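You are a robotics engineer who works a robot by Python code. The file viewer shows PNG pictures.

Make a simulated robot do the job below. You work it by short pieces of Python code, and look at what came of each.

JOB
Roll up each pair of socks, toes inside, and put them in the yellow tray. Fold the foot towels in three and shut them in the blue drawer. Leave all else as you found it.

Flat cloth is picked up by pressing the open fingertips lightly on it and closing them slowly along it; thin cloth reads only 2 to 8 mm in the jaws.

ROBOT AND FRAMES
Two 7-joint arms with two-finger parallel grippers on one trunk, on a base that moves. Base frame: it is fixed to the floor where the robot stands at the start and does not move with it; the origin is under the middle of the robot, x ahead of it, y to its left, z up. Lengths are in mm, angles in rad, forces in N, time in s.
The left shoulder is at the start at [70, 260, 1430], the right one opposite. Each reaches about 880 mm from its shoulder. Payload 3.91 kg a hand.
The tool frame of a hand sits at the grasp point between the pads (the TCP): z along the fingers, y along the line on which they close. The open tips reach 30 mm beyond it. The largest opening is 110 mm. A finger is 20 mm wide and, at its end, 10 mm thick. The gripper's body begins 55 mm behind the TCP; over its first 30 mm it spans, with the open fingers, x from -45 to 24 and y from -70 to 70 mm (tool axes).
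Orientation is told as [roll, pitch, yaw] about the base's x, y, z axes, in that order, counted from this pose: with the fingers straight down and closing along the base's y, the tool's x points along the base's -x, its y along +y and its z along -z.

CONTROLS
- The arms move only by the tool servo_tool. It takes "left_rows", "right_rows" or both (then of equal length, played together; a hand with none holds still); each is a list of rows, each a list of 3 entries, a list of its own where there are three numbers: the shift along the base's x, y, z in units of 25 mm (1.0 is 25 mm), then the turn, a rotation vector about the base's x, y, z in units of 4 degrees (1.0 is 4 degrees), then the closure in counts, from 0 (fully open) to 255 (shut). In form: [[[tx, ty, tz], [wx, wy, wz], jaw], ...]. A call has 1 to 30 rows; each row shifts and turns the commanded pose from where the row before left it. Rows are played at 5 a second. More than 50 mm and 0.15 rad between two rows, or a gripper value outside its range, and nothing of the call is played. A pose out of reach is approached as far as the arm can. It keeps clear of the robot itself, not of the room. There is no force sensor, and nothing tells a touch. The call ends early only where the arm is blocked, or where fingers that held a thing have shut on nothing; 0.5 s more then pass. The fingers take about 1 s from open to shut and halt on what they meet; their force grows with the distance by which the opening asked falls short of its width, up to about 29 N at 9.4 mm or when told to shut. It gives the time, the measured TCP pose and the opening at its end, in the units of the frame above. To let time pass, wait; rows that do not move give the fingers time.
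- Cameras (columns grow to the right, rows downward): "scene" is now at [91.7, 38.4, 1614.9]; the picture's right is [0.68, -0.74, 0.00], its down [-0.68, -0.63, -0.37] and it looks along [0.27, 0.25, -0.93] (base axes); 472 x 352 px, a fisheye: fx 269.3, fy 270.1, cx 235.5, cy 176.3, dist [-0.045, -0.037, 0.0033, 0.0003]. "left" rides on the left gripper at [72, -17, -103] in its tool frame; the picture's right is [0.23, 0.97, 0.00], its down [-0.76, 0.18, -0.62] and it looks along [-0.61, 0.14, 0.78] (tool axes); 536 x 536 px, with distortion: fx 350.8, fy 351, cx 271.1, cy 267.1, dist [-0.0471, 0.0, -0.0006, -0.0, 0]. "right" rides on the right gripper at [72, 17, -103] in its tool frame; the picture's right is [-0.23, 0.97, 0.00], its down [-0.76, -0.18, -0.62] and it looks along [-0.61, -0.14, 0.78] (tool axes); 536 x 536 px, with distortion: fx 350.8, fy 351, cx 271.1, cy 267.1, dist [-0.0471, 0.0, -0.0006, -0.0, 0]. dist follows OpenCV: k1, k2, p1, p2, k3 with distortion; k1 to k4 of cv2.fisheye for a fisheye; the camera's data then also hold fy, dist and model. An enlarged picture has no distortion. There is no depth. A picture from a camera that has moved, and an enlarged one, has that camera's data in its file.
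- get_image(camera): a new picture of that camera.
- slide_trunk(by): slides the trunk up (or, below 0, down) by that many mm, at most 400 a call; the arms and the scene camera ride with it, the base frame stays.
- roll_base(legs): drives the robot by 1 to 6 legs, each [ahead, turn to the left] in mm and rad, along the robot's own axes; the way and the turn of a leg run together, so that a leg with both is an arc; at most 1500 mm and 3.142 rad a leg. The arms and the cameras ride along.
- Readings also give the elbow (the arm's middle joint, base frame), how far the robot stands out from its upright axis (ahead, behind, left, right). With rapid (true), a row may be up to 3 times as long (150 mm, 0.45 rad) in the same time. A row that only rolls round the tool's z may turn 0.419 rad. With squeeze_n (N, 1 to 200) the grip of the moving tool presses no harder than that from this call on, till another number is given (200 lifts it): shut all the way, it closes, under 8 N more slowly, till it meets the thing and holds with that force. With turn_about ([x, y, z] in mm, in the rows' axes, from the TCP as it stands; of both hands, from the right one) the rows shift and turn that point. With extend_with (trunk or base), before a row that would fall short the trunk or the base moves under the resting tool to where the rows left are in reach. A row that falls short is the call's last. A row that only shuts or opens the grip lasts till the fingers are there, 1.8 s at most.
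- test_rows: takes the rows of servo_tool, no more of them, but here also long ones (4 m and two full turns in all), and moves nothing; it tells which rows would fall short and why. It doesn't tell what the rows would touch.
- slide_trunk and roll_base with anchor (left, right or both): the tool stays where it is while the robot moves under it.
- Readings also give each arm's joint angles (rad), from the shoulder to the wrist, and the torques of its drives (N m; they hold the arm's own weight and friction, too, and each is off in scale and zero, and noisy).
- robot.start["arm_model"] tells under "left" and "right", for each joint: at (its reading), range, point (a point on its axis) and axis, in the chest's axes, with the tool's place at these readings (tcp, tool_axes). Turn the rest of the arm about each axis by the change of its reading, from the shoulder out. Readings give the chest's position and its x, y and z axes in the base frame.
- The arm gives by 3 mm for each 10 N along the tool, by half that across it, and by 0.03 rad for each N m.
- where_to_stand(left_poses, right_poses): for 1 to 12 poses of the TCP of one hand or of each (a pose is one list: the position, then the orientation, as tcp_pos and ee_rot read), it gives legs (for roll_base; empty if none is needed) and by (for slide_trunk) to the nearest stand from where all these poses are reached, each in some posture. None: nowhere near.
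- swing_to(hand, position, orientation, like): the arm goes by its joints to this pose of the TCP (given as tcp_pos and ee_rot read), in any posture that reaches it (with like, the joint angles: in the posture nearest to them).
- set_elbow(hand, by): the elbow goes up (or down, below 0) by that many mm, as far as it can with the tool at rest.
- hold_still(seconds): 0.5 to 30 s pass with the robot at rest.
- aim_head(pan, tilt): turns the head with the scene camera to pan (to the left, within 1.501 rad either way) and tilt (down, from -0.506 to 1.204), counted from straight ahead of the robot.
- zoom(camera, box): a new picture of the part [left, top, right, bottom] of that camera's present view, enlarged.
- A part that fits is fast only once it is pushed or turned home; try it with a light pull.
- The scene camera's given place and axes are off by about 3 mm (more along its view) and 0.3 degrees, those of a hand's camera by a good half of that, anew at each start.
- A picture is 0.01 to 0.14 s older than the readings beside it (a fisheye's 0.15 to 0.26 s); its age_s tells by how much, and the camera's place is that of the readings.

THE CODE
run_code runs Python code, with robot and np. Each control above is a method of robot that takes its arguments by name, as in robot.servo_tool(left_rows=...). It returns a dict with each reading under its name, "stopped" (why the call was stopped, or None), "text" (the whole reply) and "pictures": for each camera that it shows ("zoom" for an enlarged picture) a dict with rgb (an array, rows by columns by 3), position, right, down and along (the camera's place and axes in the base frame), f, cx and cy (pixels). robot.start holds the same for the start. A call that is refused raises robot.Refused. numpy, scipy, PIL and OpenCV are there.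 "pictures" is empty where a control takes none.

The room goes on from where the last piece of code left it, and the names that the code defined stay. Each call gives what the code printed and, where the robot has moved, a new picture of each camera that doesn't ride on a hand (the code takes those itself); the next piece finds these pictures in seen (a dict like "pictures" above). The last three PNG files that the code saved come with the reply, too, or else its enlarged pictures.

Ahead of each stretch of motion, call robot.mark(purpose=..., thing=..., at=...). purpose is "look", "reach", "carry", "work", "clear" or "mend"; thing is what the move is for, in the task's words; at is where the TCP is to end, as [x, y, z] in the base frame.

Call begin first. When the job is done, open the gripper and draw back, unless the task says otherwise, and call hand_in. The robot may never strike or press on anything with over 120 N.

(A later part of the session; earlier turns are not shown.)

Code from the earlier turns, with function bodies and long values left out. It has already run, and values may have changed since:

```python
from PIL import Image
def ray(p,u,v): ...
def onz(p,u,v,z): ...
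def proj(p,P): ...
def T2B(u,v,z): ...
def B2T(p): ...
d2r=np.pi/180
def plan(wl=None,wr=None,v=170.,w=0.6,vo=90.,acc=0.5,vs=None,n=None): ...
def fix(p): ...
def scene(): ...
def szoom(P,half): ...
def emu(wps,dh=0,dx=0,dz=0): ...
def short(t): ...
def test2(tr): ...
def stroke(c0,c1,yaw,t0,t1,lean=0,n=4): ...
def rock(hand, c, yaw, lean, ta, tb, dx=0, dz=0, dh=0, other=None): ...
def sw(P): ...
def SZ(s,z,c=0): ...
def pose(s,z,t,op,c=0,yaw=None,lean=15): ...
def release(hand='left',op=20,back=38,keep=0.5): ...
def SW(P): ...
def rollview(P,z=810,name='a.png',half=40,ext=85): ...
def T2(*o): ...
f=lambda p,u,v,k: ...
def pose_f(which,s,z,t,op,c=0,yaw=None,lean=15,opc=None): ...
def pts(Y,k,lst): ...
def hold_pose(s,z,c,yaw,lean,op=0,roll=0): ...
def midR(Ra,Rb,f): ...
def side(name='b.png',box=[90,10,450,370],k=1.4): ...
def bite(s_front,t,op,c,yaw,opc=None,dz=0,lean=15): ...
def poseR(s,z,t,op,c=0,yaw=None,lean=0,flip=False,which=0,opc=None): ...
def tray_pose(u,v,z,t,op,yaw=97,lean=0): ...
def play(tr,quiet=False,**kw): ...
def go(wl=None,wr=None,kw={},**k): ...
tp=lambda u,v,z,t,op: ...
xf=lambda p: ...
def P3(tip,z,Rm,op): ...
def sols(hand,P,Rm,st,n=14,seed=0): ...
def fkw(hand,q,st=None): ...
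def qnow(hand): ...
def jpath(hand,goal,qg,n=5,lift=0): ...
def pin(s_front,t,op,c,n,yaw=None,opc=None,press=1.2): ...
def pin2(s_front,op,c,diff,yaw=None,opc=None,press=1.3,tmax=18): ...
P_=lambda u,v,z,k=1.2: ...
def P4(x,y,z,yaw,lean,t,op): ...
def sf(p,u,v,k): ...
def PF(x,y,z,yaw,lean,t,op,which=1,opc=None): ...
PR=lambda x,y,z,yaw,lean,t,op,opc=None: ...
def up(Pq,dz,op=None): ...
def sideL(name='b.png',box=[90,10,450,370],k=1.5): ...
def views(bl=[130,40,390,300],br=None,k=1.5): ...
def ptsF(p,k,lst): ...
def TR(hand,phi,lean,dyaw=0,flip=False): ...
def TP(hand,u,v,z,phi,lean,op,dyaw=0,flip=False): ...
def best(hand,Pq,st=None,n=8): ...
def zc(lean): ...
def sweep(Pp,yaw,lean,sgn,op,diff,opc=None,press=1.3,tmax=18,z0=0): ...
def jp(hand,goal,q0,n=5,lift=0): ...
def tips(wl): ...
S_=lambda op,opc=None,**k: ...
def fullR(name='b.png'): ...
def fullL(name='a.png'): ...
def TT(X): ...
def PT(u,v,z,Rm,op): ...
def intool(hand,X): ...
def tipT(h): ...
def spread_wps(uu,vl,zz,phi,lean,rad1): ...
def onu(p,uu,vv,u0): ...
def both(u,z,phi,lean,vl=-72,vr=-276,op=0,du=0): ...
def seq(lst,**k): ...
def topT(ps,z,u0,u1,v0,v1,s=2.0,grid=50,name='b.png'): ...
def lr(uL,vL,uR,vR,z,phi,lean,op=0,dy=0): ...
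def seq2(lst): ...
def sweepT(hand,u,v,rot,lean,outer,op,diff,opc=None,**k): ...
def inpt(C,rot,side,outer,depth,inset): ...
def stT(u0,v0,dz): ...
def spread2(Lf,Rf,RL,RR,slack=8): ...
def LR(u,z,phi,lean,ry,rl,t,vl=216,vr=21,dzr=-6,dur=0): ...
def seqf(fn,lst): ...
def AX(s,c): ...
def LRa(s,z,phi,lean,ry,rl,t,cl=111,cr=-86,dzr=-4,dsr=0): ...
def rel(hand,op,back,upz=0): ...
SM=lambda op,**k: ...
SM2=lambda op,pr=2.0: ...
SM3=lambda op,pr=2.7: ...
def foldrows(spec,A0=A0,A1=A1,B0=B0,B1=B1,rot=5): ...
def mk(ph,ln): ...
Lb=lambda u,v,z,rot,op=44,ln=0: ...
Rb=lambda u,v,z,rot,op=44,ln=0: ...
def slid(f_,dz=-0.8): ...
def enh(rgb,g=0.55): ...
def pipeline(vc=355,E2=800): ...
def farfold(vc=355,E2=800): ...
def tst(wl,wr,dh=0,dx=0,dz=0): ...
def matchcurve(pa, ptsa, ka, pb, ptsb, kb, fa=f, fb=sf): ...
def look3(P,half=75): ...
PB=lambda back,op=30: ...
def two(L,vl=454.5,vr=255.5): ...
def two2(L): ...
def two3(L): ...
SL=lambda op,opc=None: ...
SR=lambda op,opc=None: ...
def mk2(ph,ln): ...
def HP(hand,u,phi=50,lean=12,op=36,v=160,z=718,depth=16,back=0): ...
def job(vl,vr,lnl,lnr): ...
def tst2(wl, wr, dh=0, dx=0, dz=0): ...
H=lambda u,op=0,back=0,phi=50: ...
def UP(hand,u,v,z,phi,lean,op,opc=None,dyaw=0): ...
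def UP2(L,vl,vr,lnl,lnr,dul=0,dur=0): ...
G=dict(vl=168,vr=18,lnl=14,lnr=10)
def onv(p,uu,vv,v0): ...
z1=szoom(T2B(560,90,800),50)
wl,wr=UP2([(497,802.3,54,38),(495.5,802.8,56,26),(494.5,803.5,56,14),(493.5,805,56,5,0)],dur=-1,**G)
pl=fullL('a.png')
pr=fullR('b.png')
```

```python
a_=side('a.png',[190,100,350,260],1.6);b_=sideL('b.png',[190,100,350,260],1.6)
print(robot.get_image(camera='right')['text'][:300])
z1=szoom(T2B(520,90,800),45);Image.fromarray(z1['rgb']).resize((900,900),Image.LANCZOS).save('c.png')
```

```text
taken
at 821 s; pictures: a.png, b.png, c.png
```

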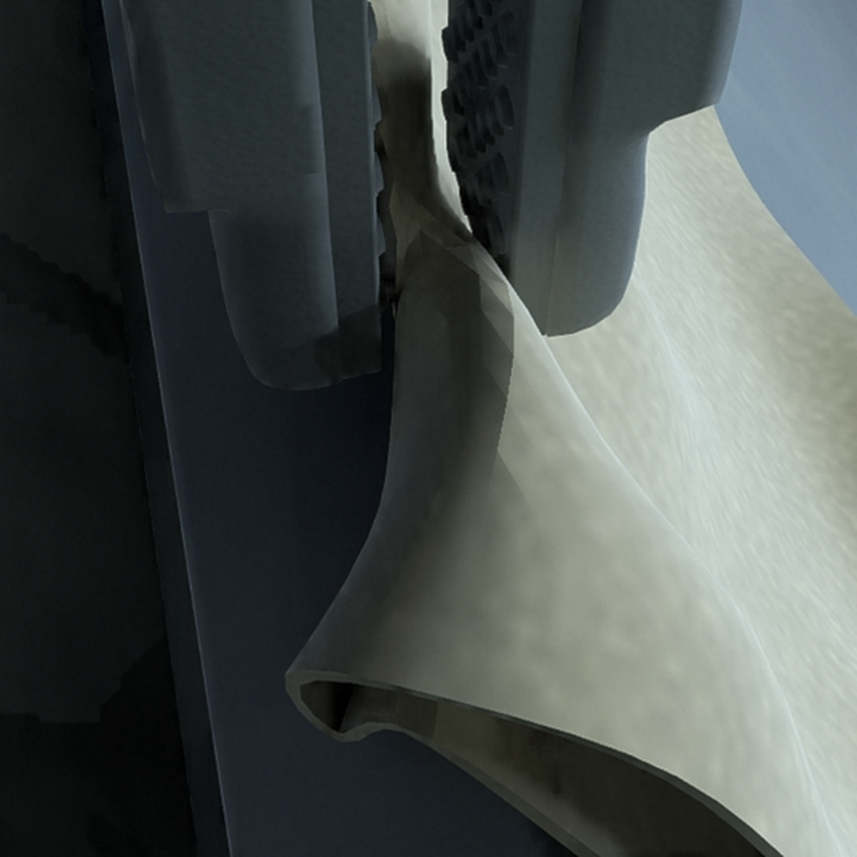

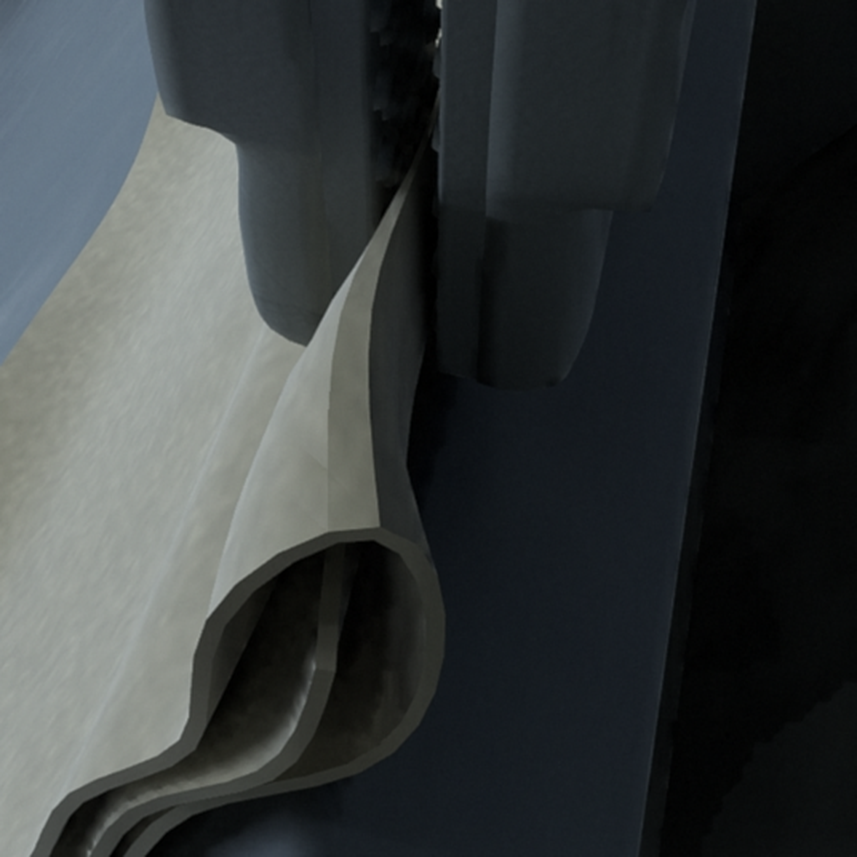

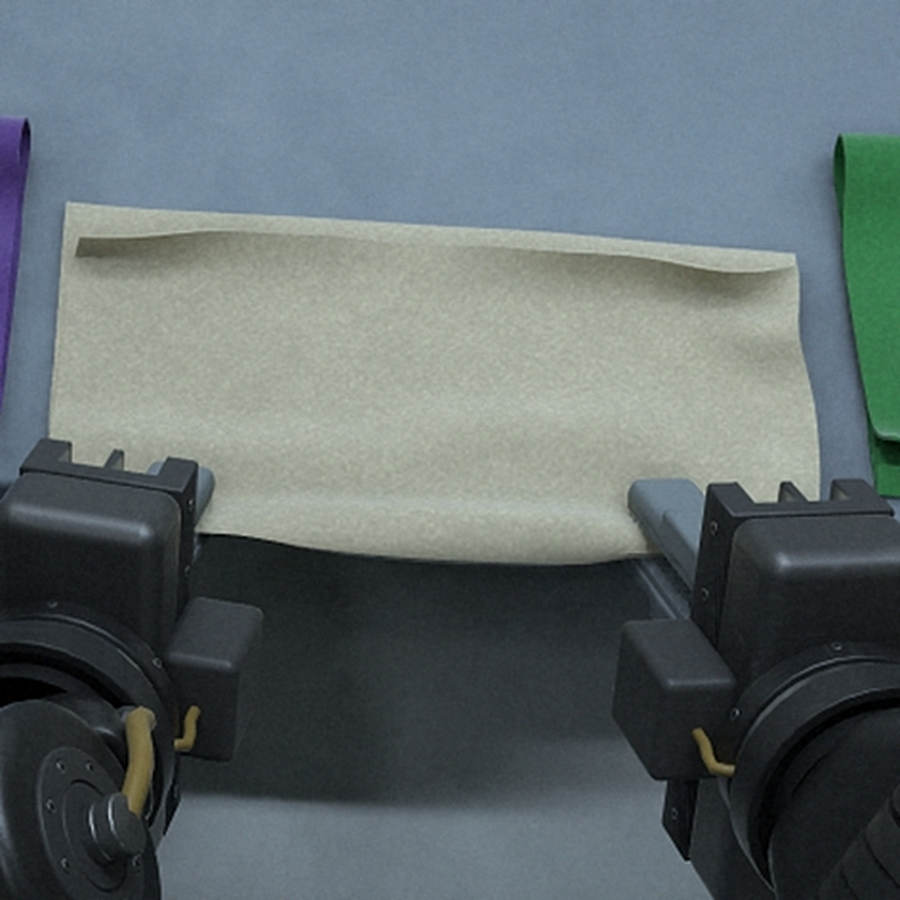

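```python
def carry(L,vl,vr,lnl,lnr):
    return [TP('left',u,vl+dv,z,ph,lnl,0) for u,z,ph,dv in L],[TP('right',u,vr+dv,z,ph,lnr,0) for u,z,ph,dv in L]
print(tipT('left'),tipT('right'))
wl,wr=carry([(487,820,54,0),(480,870,46,3),(462,915,38,18),(450,900,35,55),(458,830,35,69)],**G)
tr=plan(wl,wr,v=110);print(len(tr['left']),test2(tr))
robot.mark(purpose='carry',thing='folded beige foot towel (into the blue drawer)',at=list(map(float,TP('left',386,237,670,25,14,0)[0])))
go(wl,wr,v=110)
pl=fullL('a.png');pr=fullR('b.png')
z1=szoom(T2B(470,157,760),55);Image.fromarray(z1['rgb']).resize((900,900),Image.LANCZOS).save('c.png')
```

```text
[490.24 168.   804.19] [489.76  18.   803.83]
14 OK
 t=824.6 rows 14 wall 23s | left p=[407.7, 294.3, 854.2] err=[-1.8 -0.2  0.4] op=3.1 q=[ 1.05  0.4  -1.78  1.88 -0.62 -1.07  0.85] | right p=[426.5, 133.3, 854.2] err=[-1.9  0.2 -0. ] op=5.0 q=[ 1.01  0.5  -1.71  1.93 -0.71 -1.11  0.84]
at 825 s; pictures: scene, a.png, b.png, c.png
```

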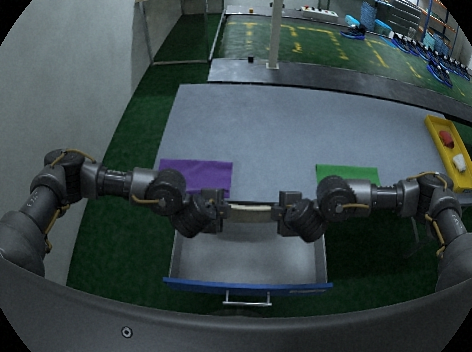

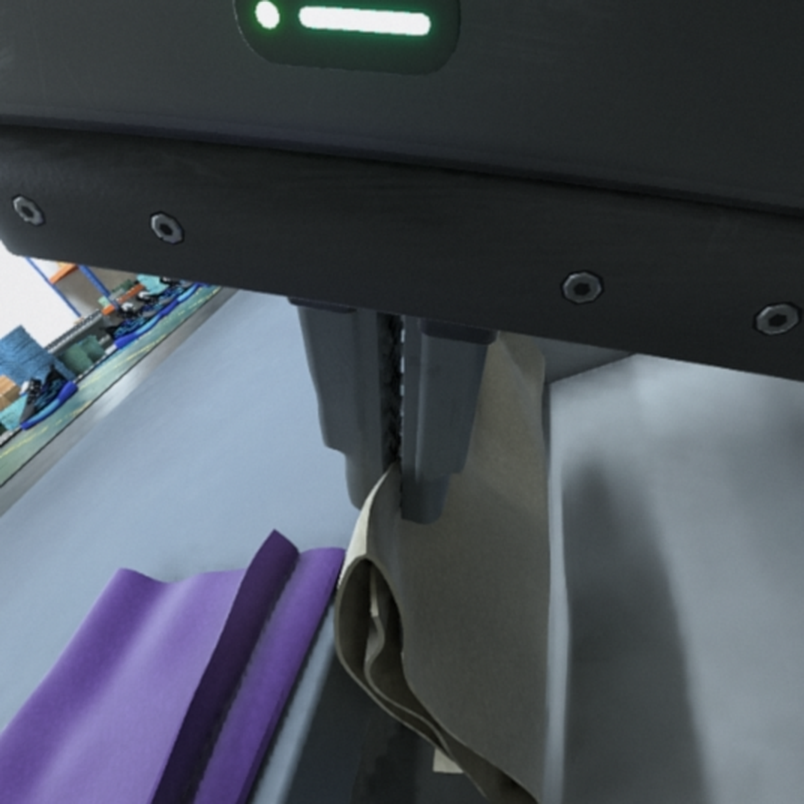

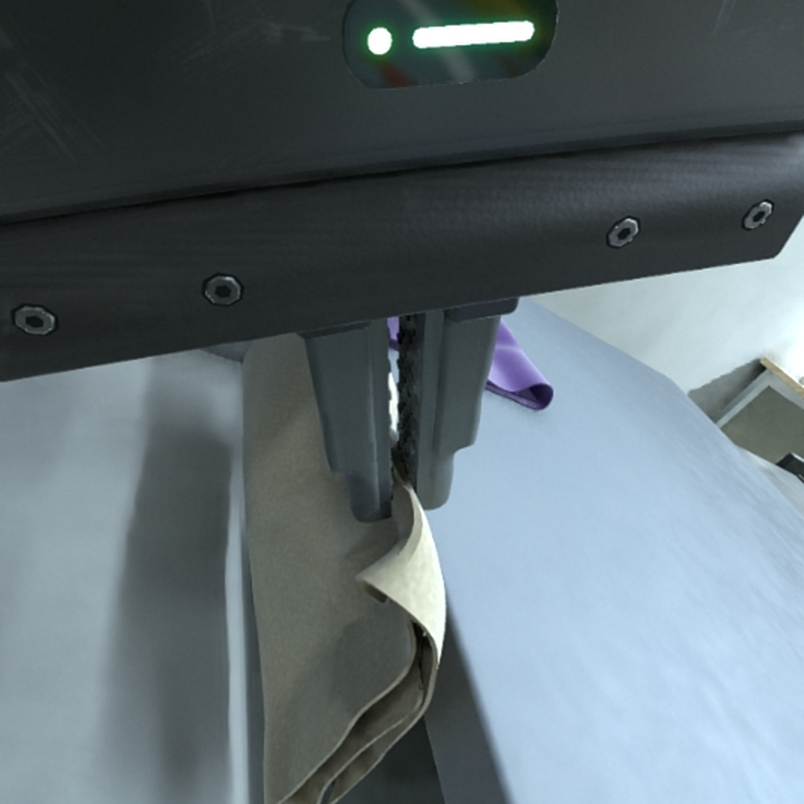

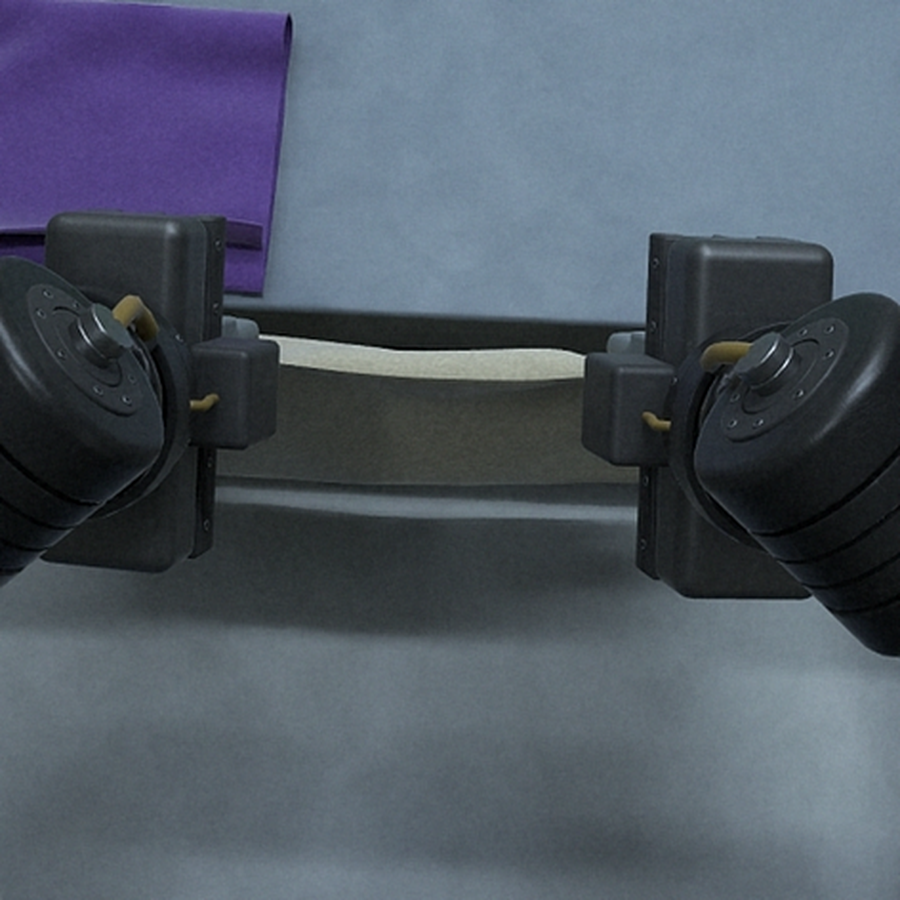

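```python
kz=900/z1['rgb'].shape[1]
print([np.round(onu(*f(z1,*q,kz),u0)) for q in [(230,478),(430,484),(630,484)] for u0 in (462,470)])
matchcurve(z1,[(230,478),(330,479),(430,484)],kz,pl,[(546,360),(549,450),(550,600),(545,800)],1.5)
wl,wr=carry([(474,800,35,69),(474,778,34,69),(452,757,32,69),(422,730,29,69),(398,700,26,69),(386,676,25,69)],**G)
tr=plan(wl,wr,v=90);print(len(tr['left']),test2(tr))
go(wl,wr,v=90)
pl=fullL('a.png');pr=fullR('b.png')
z1=szoom(T2B(430,157,680),50);Image.fromarray(enh(z1['rgb'],0.7)).resize((900,900),Image.LANCZOS).save('c.png')
```

```text
[array([462., 242., 710.]), array([470., 243., 693.]), array([462., 157., 713.]), array([470., 156., 696.]), array([462.,  73., 722.]), array([470.,  71., 705.])]
(230, 478) [549. 658.] [447.4 239.6 740.6] [0.0, 0.0]
(330, 479) [549. 510.] [435.6 198.2 769. ] [0.0, 0.0]
(430, 484) [549. 447.] [436.6 158.7 766.5] [0.0, 0.0]
13 OK
 t=827.8 rows 13 wall 22s | left p=[339.9, 286.0, 702.9] err=[-2.4 -0.6  0.5] op=2.9 q=[ 0.85  0.32 -2.    1.56 -0.22 -0.87  0.64] | right p=[359.8, 125.1, 703.1] err=[-1.5 -0.1  0.3] op=5.0 q=[ 0.83  0.41 -1.96  1.61 -0.25 -0.91  0.59]
at 828 s; pictures: scene, a.png, b.png, c.png
```

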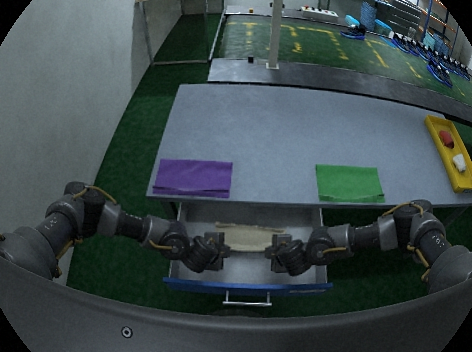

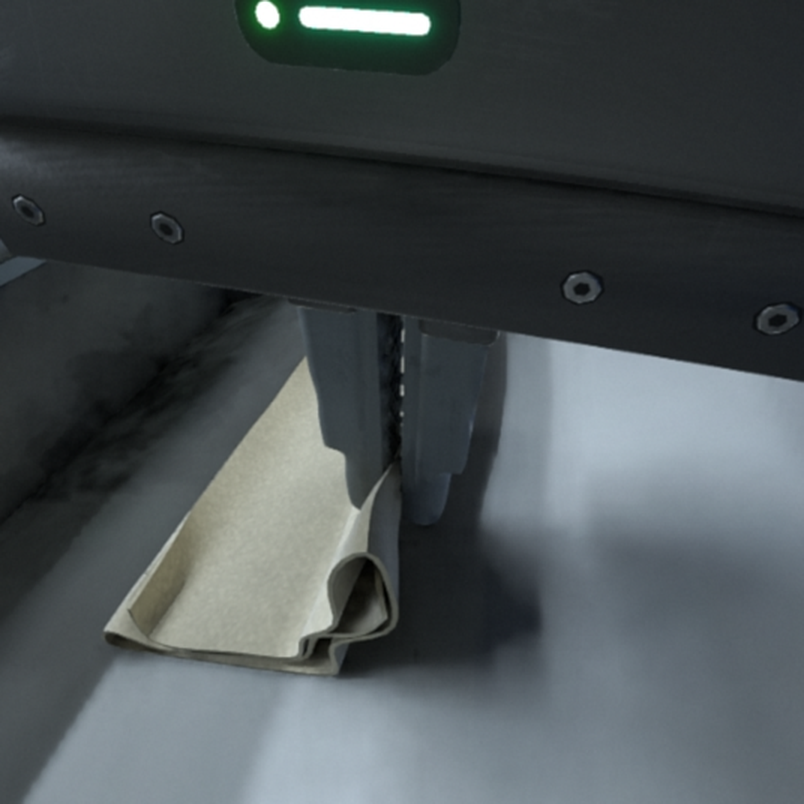

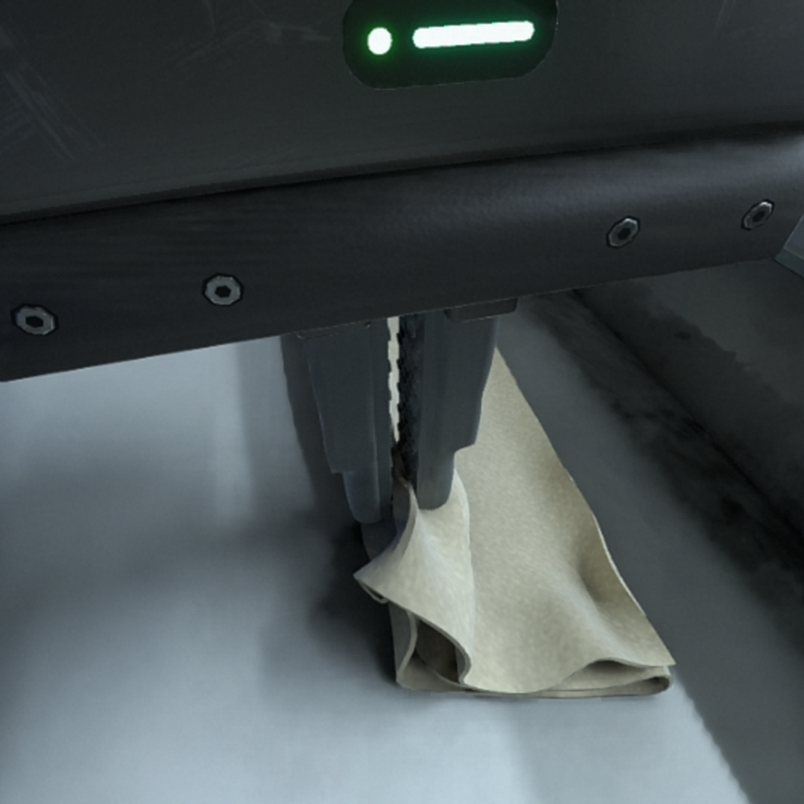

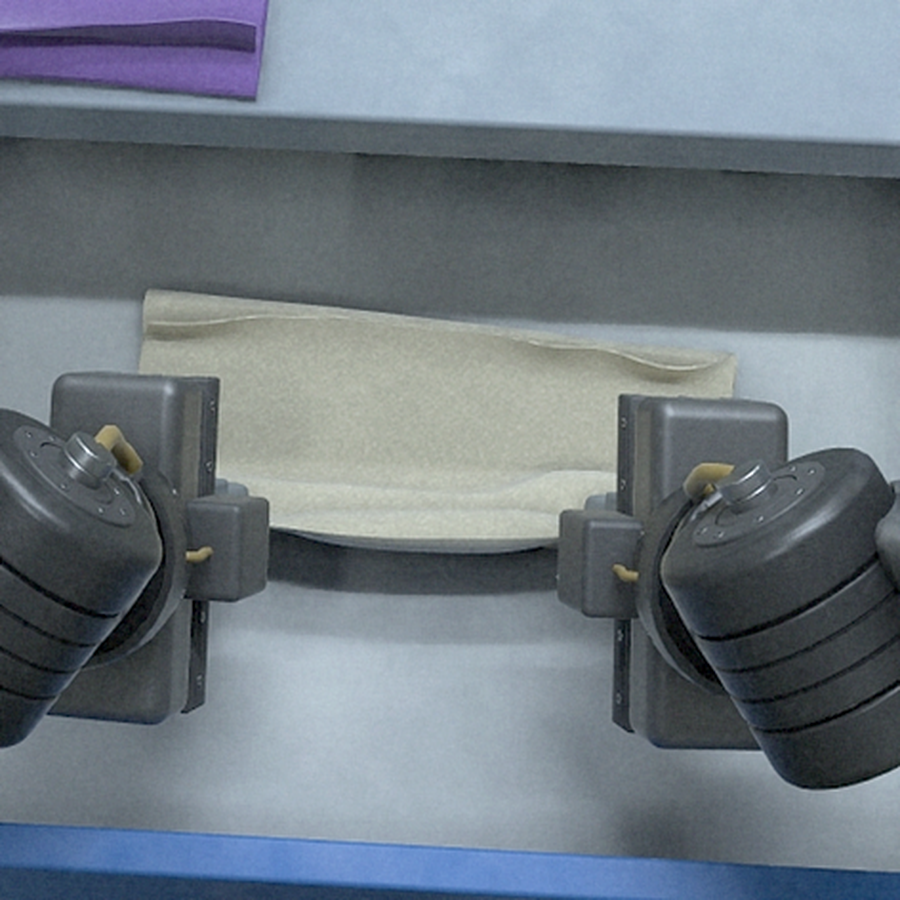

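```python
def carry2(L,vl,vr,lnl,lnr,dur=0):
    return [TP('left',u,vl+dv,z,ph,lnl,op) for u,z,ph,dv,op in L],[TP('right',u+dur,vr+dv,z,ph,lnr,op) for u,z,ph,dv,op in L]
wl,wr=carry2([(373,667,25,69,0)],dur=-2,**G)
go(wl,wr,v=40)
wl,wr=carry2([(373,668,23,69,14),(357,668,13,69,19),(346,671,7,69,21),(350,710,9,69,26),(385,790,18,69,32)],dur=-1,**G)
tr=plan(wl,wr,vs=[30,40,40,100,150],vo=35);print(len(tr['left']),test2(tr))
robot.mark(purpose='clear',thing='folded beige foot towel',at=list(map(float,wl[-1][0])))
go(wl,wr,vs=[30,40,40,100,150],vo=35)
pl=fullL('a.png');pr=fullR('b.png')
z1=szoom(T2B(430,157,680),50);Image.fromarray(enh(z1['rgb'],0.7)).resize((900,900),Image.LANCZOS).save('c.png')
```

```text
t=829.1 rows 5 wall 7s | left p=[328.2, 284.2, 694.3] err=[-1.2 -0.8  0.9] op=2.9 q=[ 0.83  0.31 -2.02  1.56 -0.17 -0.88  0.62] | right p=[345.0, 123.6, 694.6] err=[-1.4  0.2  0.8] op=5.0 q=[ 0.81  0.41 -1.99  1.62 -0.19 -0.93  0.56]
12 OK
 t=831.9 rows 12 wall 10s | left p=[342.9, 286.1, 818.6] err=[-1.7 -0.7  0.9] op=31.9 q=[ 1.02  0.35 -1.75  1.86 -0.94 -0.85  1.17] | right p=[361.4, 125.1, 818.9] err=[-1.2 -0.3  0.8] op=30.4 q=[ 0.98  0.45 -1.68  1.91 -1.06 -0.88  1.18]
at 832 s; pictures: scene, a.png, b.png, c.png
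```

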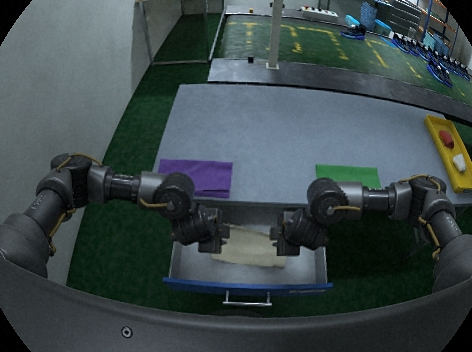

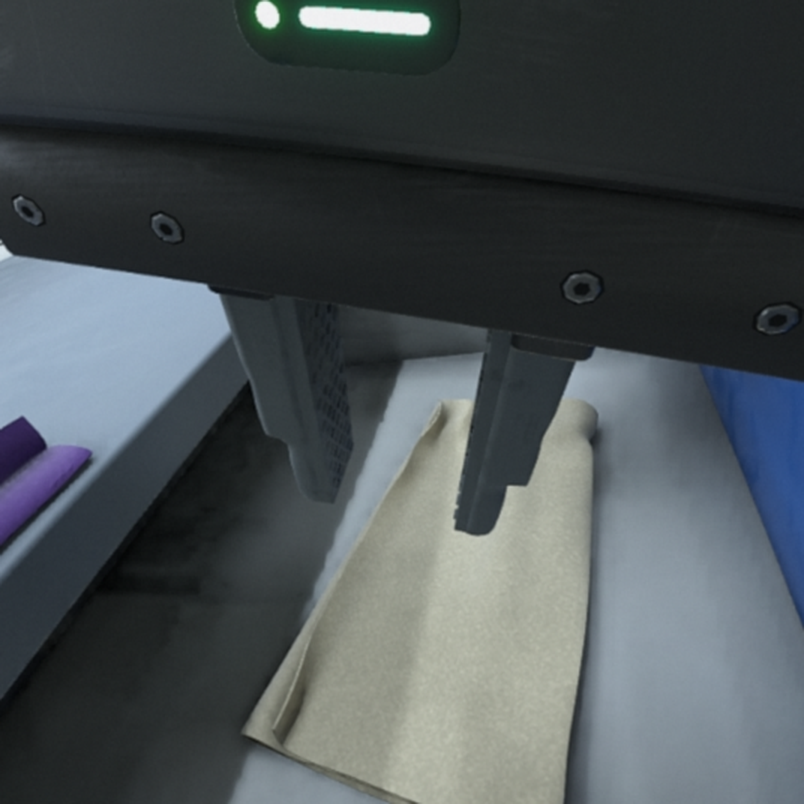

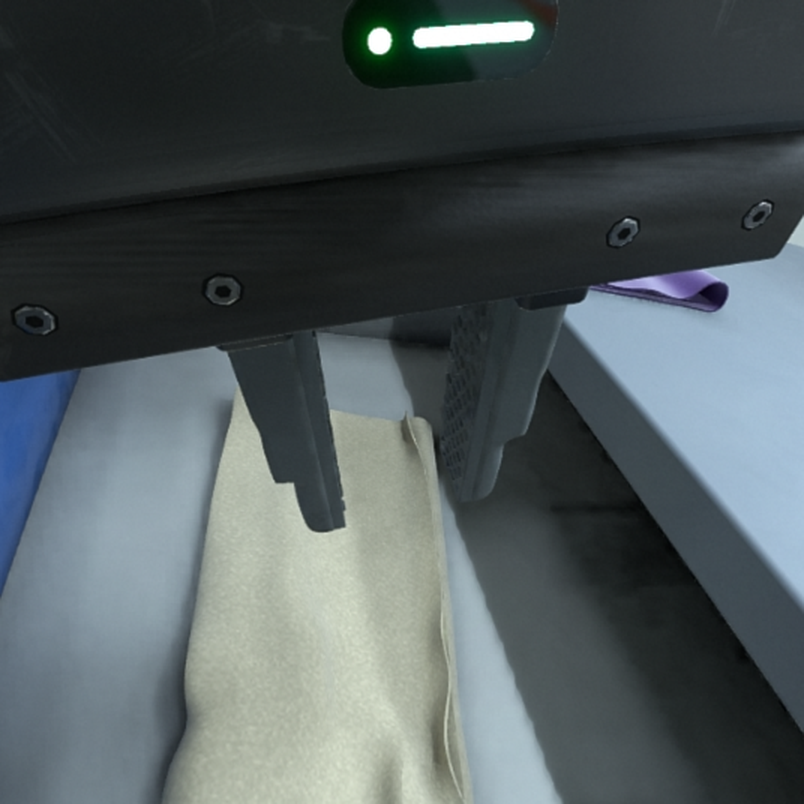

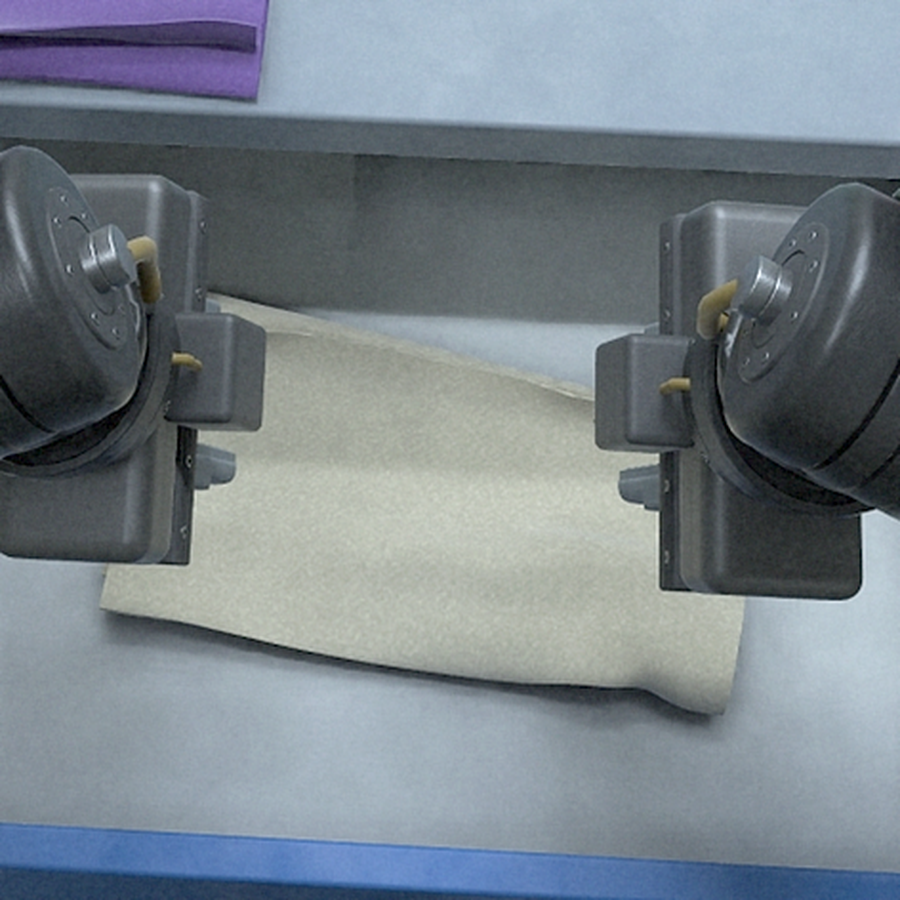

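```python
G=dict(vl=431,vr=273,lnl=10,lnr=20)
a,b=UP2([(536,852,27,50),(542,828,27,50)],**G)
wl=[TP('left',440,310,850,22,12,40)]+a;wr=[TP('right',440,155,850,22,14,40)]+b
tr=plan(wl,wr,vs=[200,200,80]);print(len(tr['left']),test2(tr))
robot.mark(purpose='reach',thing='folded purple foot towel (near edge)',at=list(map(float,wl[-1][0])))
go(wl,wr,vs=[200,200,80])
pl=fullL('a.png');pr=fullR('b.png')
z1=szoom(T2B(430,157,680),60);topT([z1],660,280,560,-20,340,2.6,20,'c.png')
```

```text
11 OK
 t=834.4 rows 11 wall 3s | left p=[448.6, 492.0, 844.6] err=[-2.1 -0.7  0.2] op=50.0 q=[ 1.09  0.77 -1.69  1.74 -0.64 -0.61  0.6 ] | right p=[469.7, 320.2, 845.1] err=[-1.3 -0.2  0.5] op=50.4 q=[ 1.08  0.07 -1.67  1.37 -0.69 -0.7   0.83]
at 834 s; pictures: scene, a.png, b.png, c.png
```

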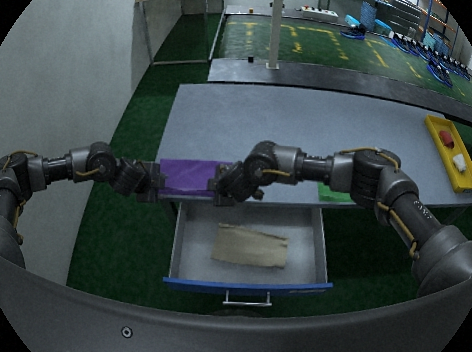

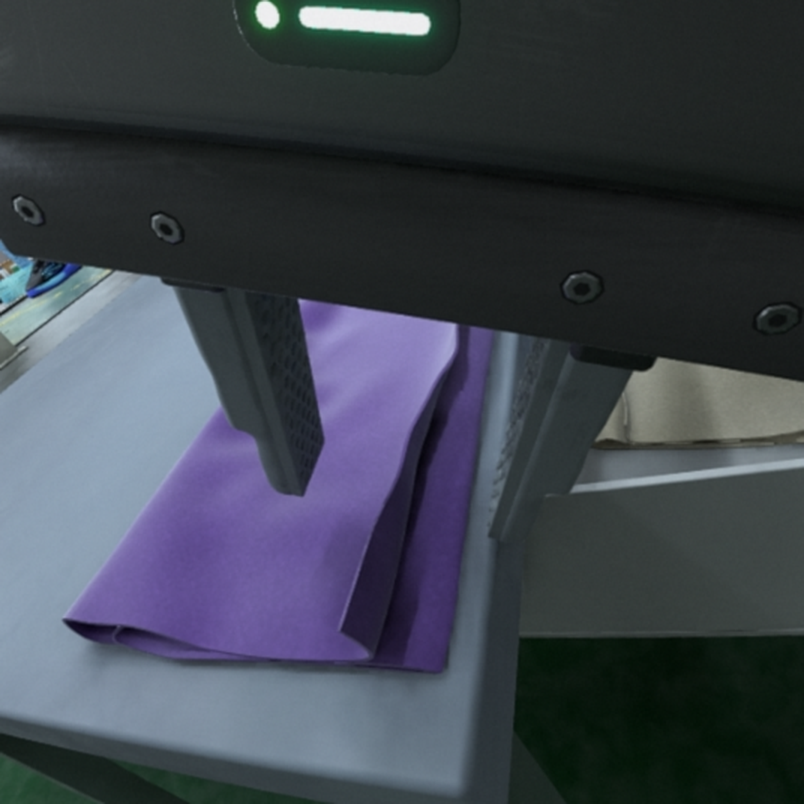

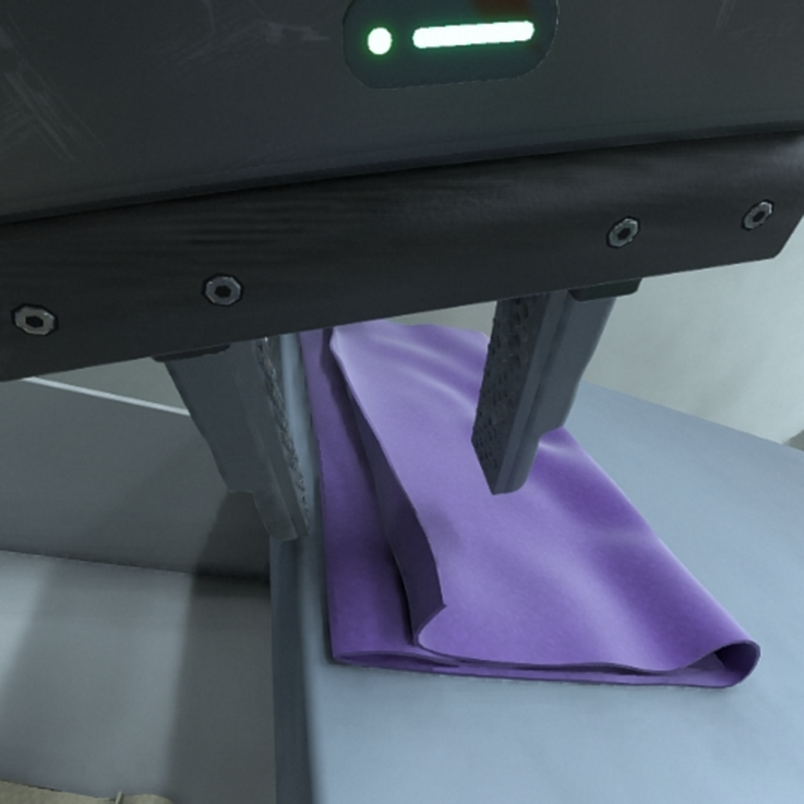

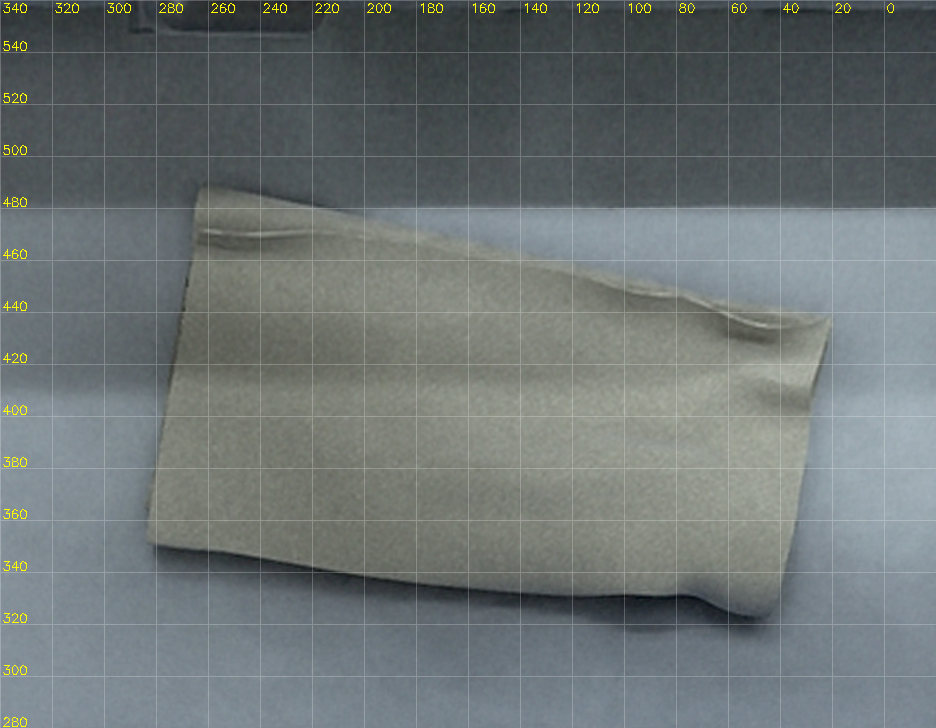

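```python
z1=szoom(T2B(390,100,660),28);Image.fromarray(enh(z1['rgb'],0.6)).resize((1000,1000),Image.LANCZOS).save('c.png')
print(proj(pl,np.array([T2B(330,60,660),T2B(350,280,660)])),proj(pr,np.array([T2B(330,60,660),T2B(350,280,660)])))
```

```text
[[ 22.46 371.04]
 [-31.98 249.05]] [[   nan    nan]
 [685.56  37.42]]
at 834 s; pictures: c.png
```

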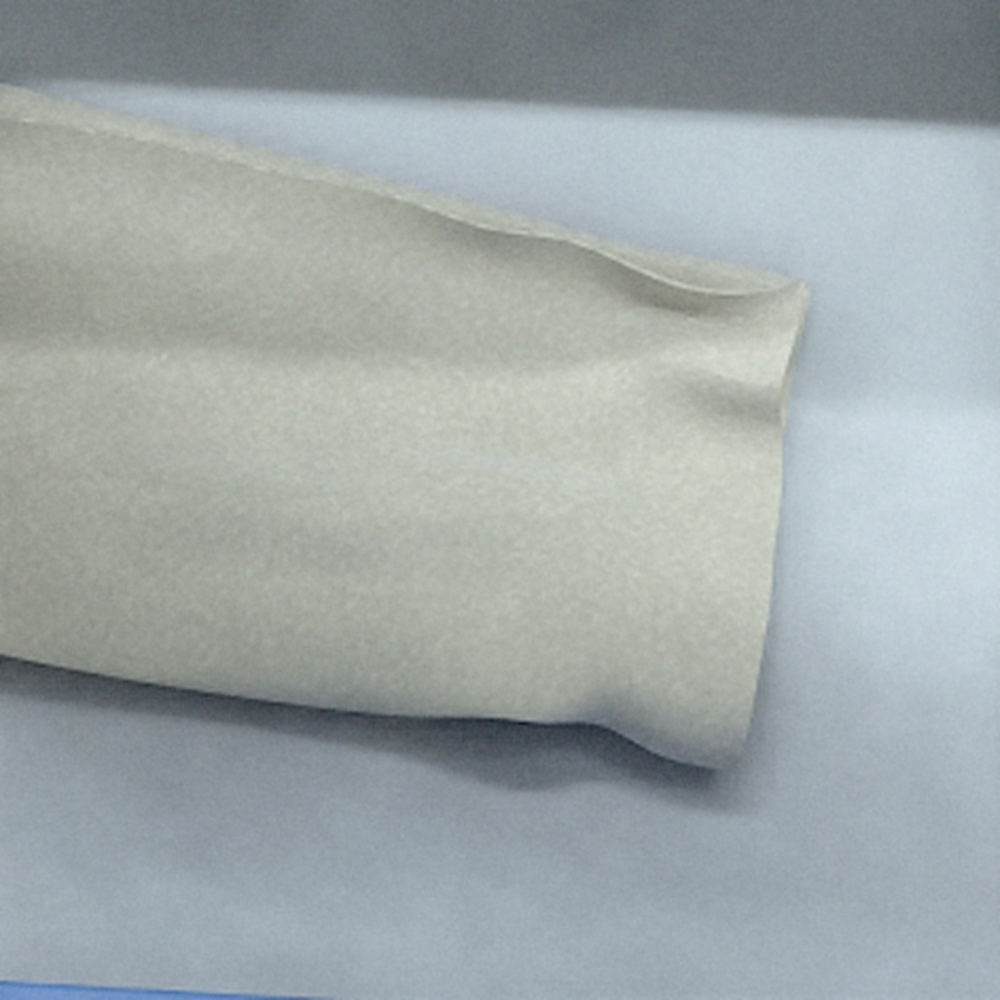

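```python
print('L',[np.round(onv(*sf(pl,*q,1.5),476),1) for q in [(446,668),(374,655),(340,632)]])
print('R',[np.round(onv(*sf(pr,*q,1.5),231),1) for q in [(333,658),(414,642),(445,603)]])
print('L hem top at grip',[np.round(B2T(onz(*sf(pl,*q,1.5),818)),1) for q in [(362,560),(385,503),(402,465),(412,425)]])
print('R hem top at grip',[np.round(B2T(onz(*sf(pr,*q,1.5),818)),1) for q in [(432,555),(410,505),(385,455),(362,415)]])
print('F1',[np.round(B2T(onz(*sf(pl,*q,1.5),804)),1) for q in [(460,560),(470,500)]],[np.round(B2T(onz(*sf(pr,*q,1.5),804)),1) for q in [(325,560),(321,500)]])
print('edge',np.round(B2T(onz(*sf(pl,480,680,1.5),800)),1),np.round(B2T(onz(*sf(pr,307,700,1.5),800)),1))
```

```text
L [array([499.3, 476. , 805.7]), array([515.1, 476. , 811.2]), array([518.6, 476. , 821.7])]
R [array([499.8, 231. , 801.1]), array([517.3, 231. , 808.3]), array([519.1, 231. , 822.1])]
L hem top at grip [array([521.5, 454.5, 818. ]), array([519.7, 435.9, 818. ]), array([517.7, 421.6, 818. ]), array([518.3, 403.7, 818. ])]
R hem top at grip [array([523.5, 250.1, 818. ]), array([522.3, 269.3, 818. ]), array([519.6, 293.1, 818. ]), array([515.6, 316.3, 818. ])]
F1 [array([500.8, 446.4, 804. ]), array([500.5, 425.9, 804. ])] [array([499.9, 258. , 804. ]), array([501.4, 282.7, 804. ])]
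edge [493.2 475.9 800. ] [493.2 221.6 800. ]
at 834 s; pictures: none, as the robot has not moved
```

```python
wl,wr=UP2([(535,825,27,50),(532,810,27,50),(531,801.8,27,50)],dur=-0.3,**G)
go(wl,wr,vs=[40,45,16])
robot.mark(purpose='work',thing='folded purple foot towel (draw its edge over the table edge)',at=list(map(float,UP('left',507,431,802,60,10,50)[0])))
wl,wr=UP2([(523,801.6,38,50),(515,801.6,49,50),(508,801.6,60,50)],dur=-0.5,**G)
go(wl,wr,v=45,w=0.35)
a_=sideL('a.png',[150,60,390,300],1.5);b_=side('b.png',[150,60,390,300],1.5)
```

```text
t=836.0 rows 8 wall 4s | left p=[437.7, 490.4, 819.4] err=[-2.1 -1.   1.2] op=50.0 q=[ 1.03  0.76 -1.7   1.72 -0.56 -0.63  0.54] | right p=[458.2, 318.9, 819.4] err=[-1.6 -0.2  1. ] op=50.4 q=[ 1.03  0.07 -1.71  1.34 -0.61 -0.7   0.78]
 t=838.5 rows 11 wall 12s | left p=[411.8, 488.4, 796.5] err=[-2.1  0.1  1. ] op=50.2 q=[ 0.71  0.73 -1.96  1.66  0.85 -0.68 -0.39] | right p=[431.9, 315.9, 796.9] err=[-1.7 -0.1  1.3] op=50.4 q=[ 1.03 -0.09 -2.46  1.34  0.51 -1.13  0.4 ]
at 839 s; pictures: scene, a.png, b.png
```

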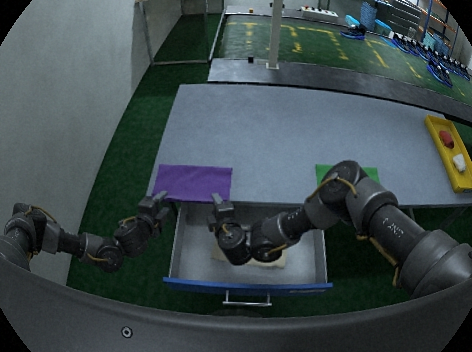

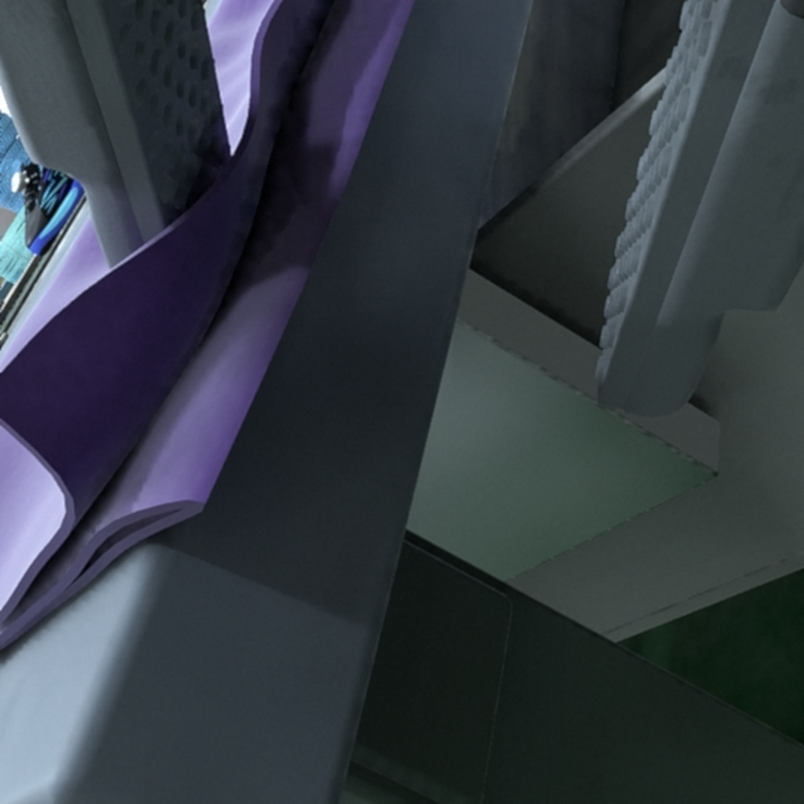

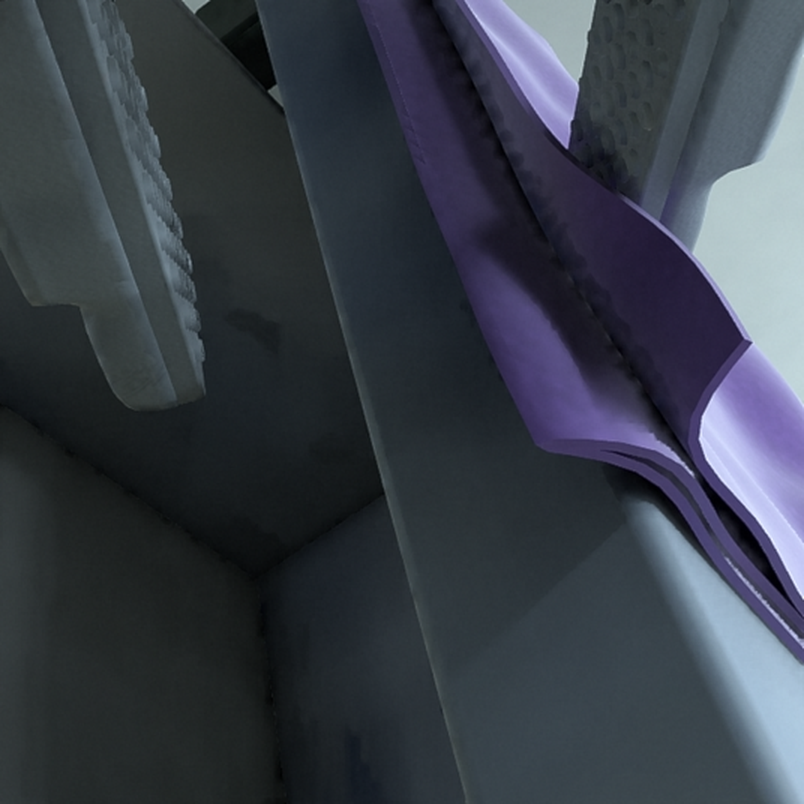

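```python
def LP2(L,**g):
    return UP2([(u+op*np.cos(ph*d2r),z+op*np.sin(ph*d2r),ph,op,*rest) for u,z,ph,op,*rest in L],**g)
wl,wr=UP2([(496.5,801.6,60,50)],dur=-0.5,**G)
go(wl,wr,v=30)
a,b=UP2([(498,807.5,60,50)],dur=-0.5,**G);c,d_=LP2([(492,765,60,50)],dur=-0.5,**G)
robot.mark(purpose='reach',thing='folded purple foot towel (fingers under the near edge)',at=list(map(float,c[-1][0])))
go(a+c,b+d_,v=40)
a_=sideL('a.png',[150,60,390,300],1.5);b_=side('b.png',[150,60,390,300],1.5)
```

```text
t=840.0 rows 5 wall 7s | left p=[400.1, 486.2, 796.4] err=[-2.4 -0.8  0.9] op=50.4 q=[ 0.69  0.73 -1.97  1.68  0.9  -0.68 -0.43] | right p=[421.0, 314.4, 796.6] err=[-1.2 -0.2  1. ] op=50.4 q=[ 0.97 -0.05 -2.39  1.34  0.65 -1.11  0.2 ]
 t=841.7 rows 6 wall 7s | left p=[421.1, 489.2, 802.7] err=[-1.7 -0.2  0.5] op=50.0 q=[ 0.73  0.74 -1.95  1.67  0.82 -0.68 -0.38] | right p=[441.5, 317.1, 802.7] err=[-1.1  0.1  0.4] op=50.4 q=[ 0.92  0.   -2.23  1.32  0.64 -1.02  0.05]
at 842 s; pictures: scene, a.png, b.png
```

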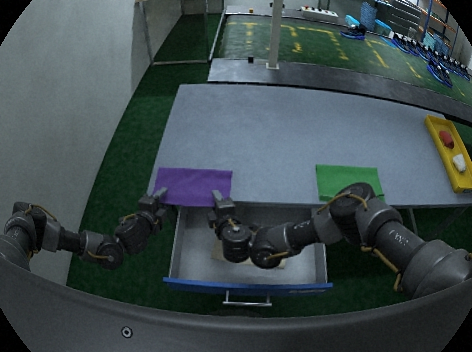

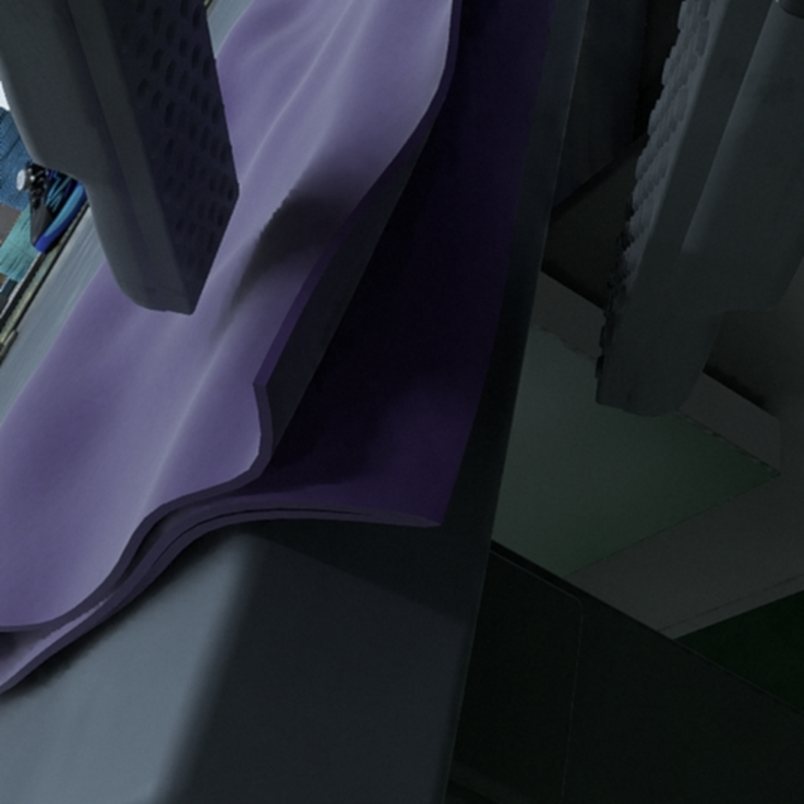

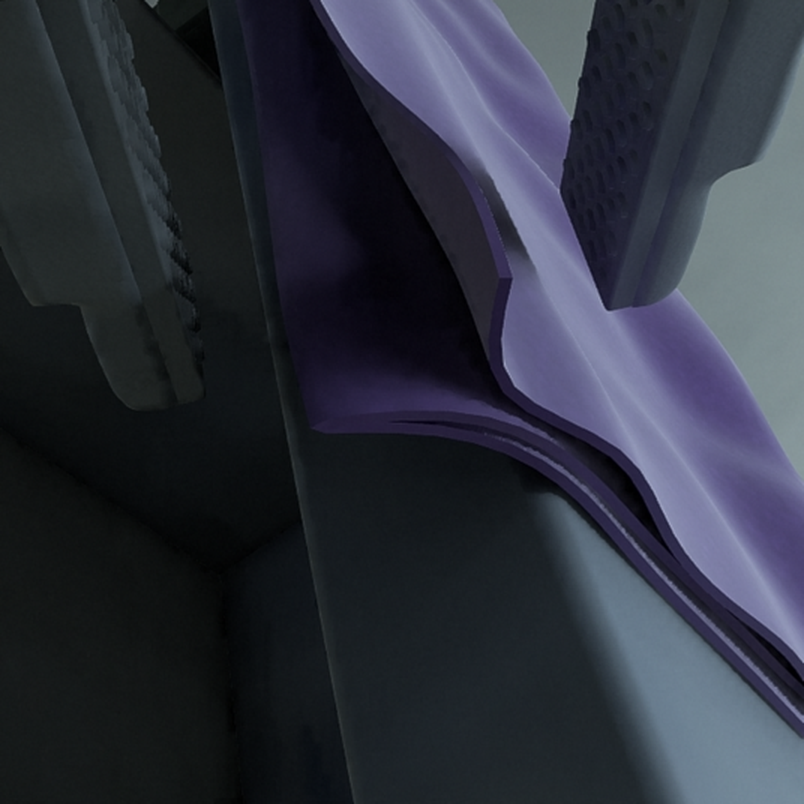

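```python
print('L',[np.round(onv(*sf(a_,*q,1.5),476),1) for q in [(442,523),(350,512),(260,520),(262,472),(262,383)]])
print('R',[np.round(onv(*sf(b_,*q,1.5),231),1) for q in [(312,428),(400,422),(540,470),(500,390),(507,280)]])
print('L nose at grip',[np.round(onv(*sf(a_,*q,1.5),431),1) for q in [(490,330),(503,260),(520,170)]])
print('R nose at grip',[np.round(onv(*sf(b_,*q,1.5),273),1) for q in [(282,310),(270,230),(257,140)]])
print('L tip',np.round(onv(*sf(a_,597,403,1.5),441),1),'R tip',np.round(onv(*sf(b_,205,398,1.5),263.5),1))
```

```text
L [array([471.6, 476. , 789.9]), array([477.1, 476. , 796.1]), array([485.8, 476. , 800.8]), array([478.2, 476. , 804.5]), array([466.5, 476. , 810.7])]
R [array([472.7, 231. , 788.3]), array([478.1, 231. , 794.2]), array([493.9, 231. , 800.2]), array([481.7, 231. , 803. ]), array([471.2, 231. , 810.3])]
L nose at grip [array([498.3, 431. , 775. ]), array([485.9, 431. , 781.8]), array([472.1, 431. , 789.3])]
R nose at grip [array([492. , 273. , 777.1]), array([480.8, 273. , 783.9]), array([469.5, 273. , 790.7])]
L tip [488.3 441.  763.9] R tip [489.  263.5 765.9]
at 842 s; pictures: none, as the robot has not moved
```

```python
wl,wr=LP2([(492.5,778,60,38),(488,790,61,27),(488,798,61,17),(490.5,802.5,60,5,0)],dur=-0.5,**G)
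robot.mark(purpose='work',thing='folded purple foot towel (grip the near edge)',at=list(map(float,wl[-1][0])))
go(wl,wr,v=40,vo=24)
a_=sideL('a.png',[150,60,390,300],1.5);b_=side('b.png',[150,60,390,300],1.5)
```

```text
t=844.9 rows 13 wall 17s | left p=[408.2, 487.8, 821.6] err=[-2.  -0.1  1.4] op=3.6 q=[ 0.73  0.77 -1.95  1.77  0.87 -0.72 -0.45] | right p=[428.5, 316.0, 821.2] err=[-1.4  0.5  0.8] op=3.6 q=[ 0.92  0.02 -2.22  1.41  0.72 -1.08 -0.07]
at 845 s; pictures: scene, a.png, b.png
```

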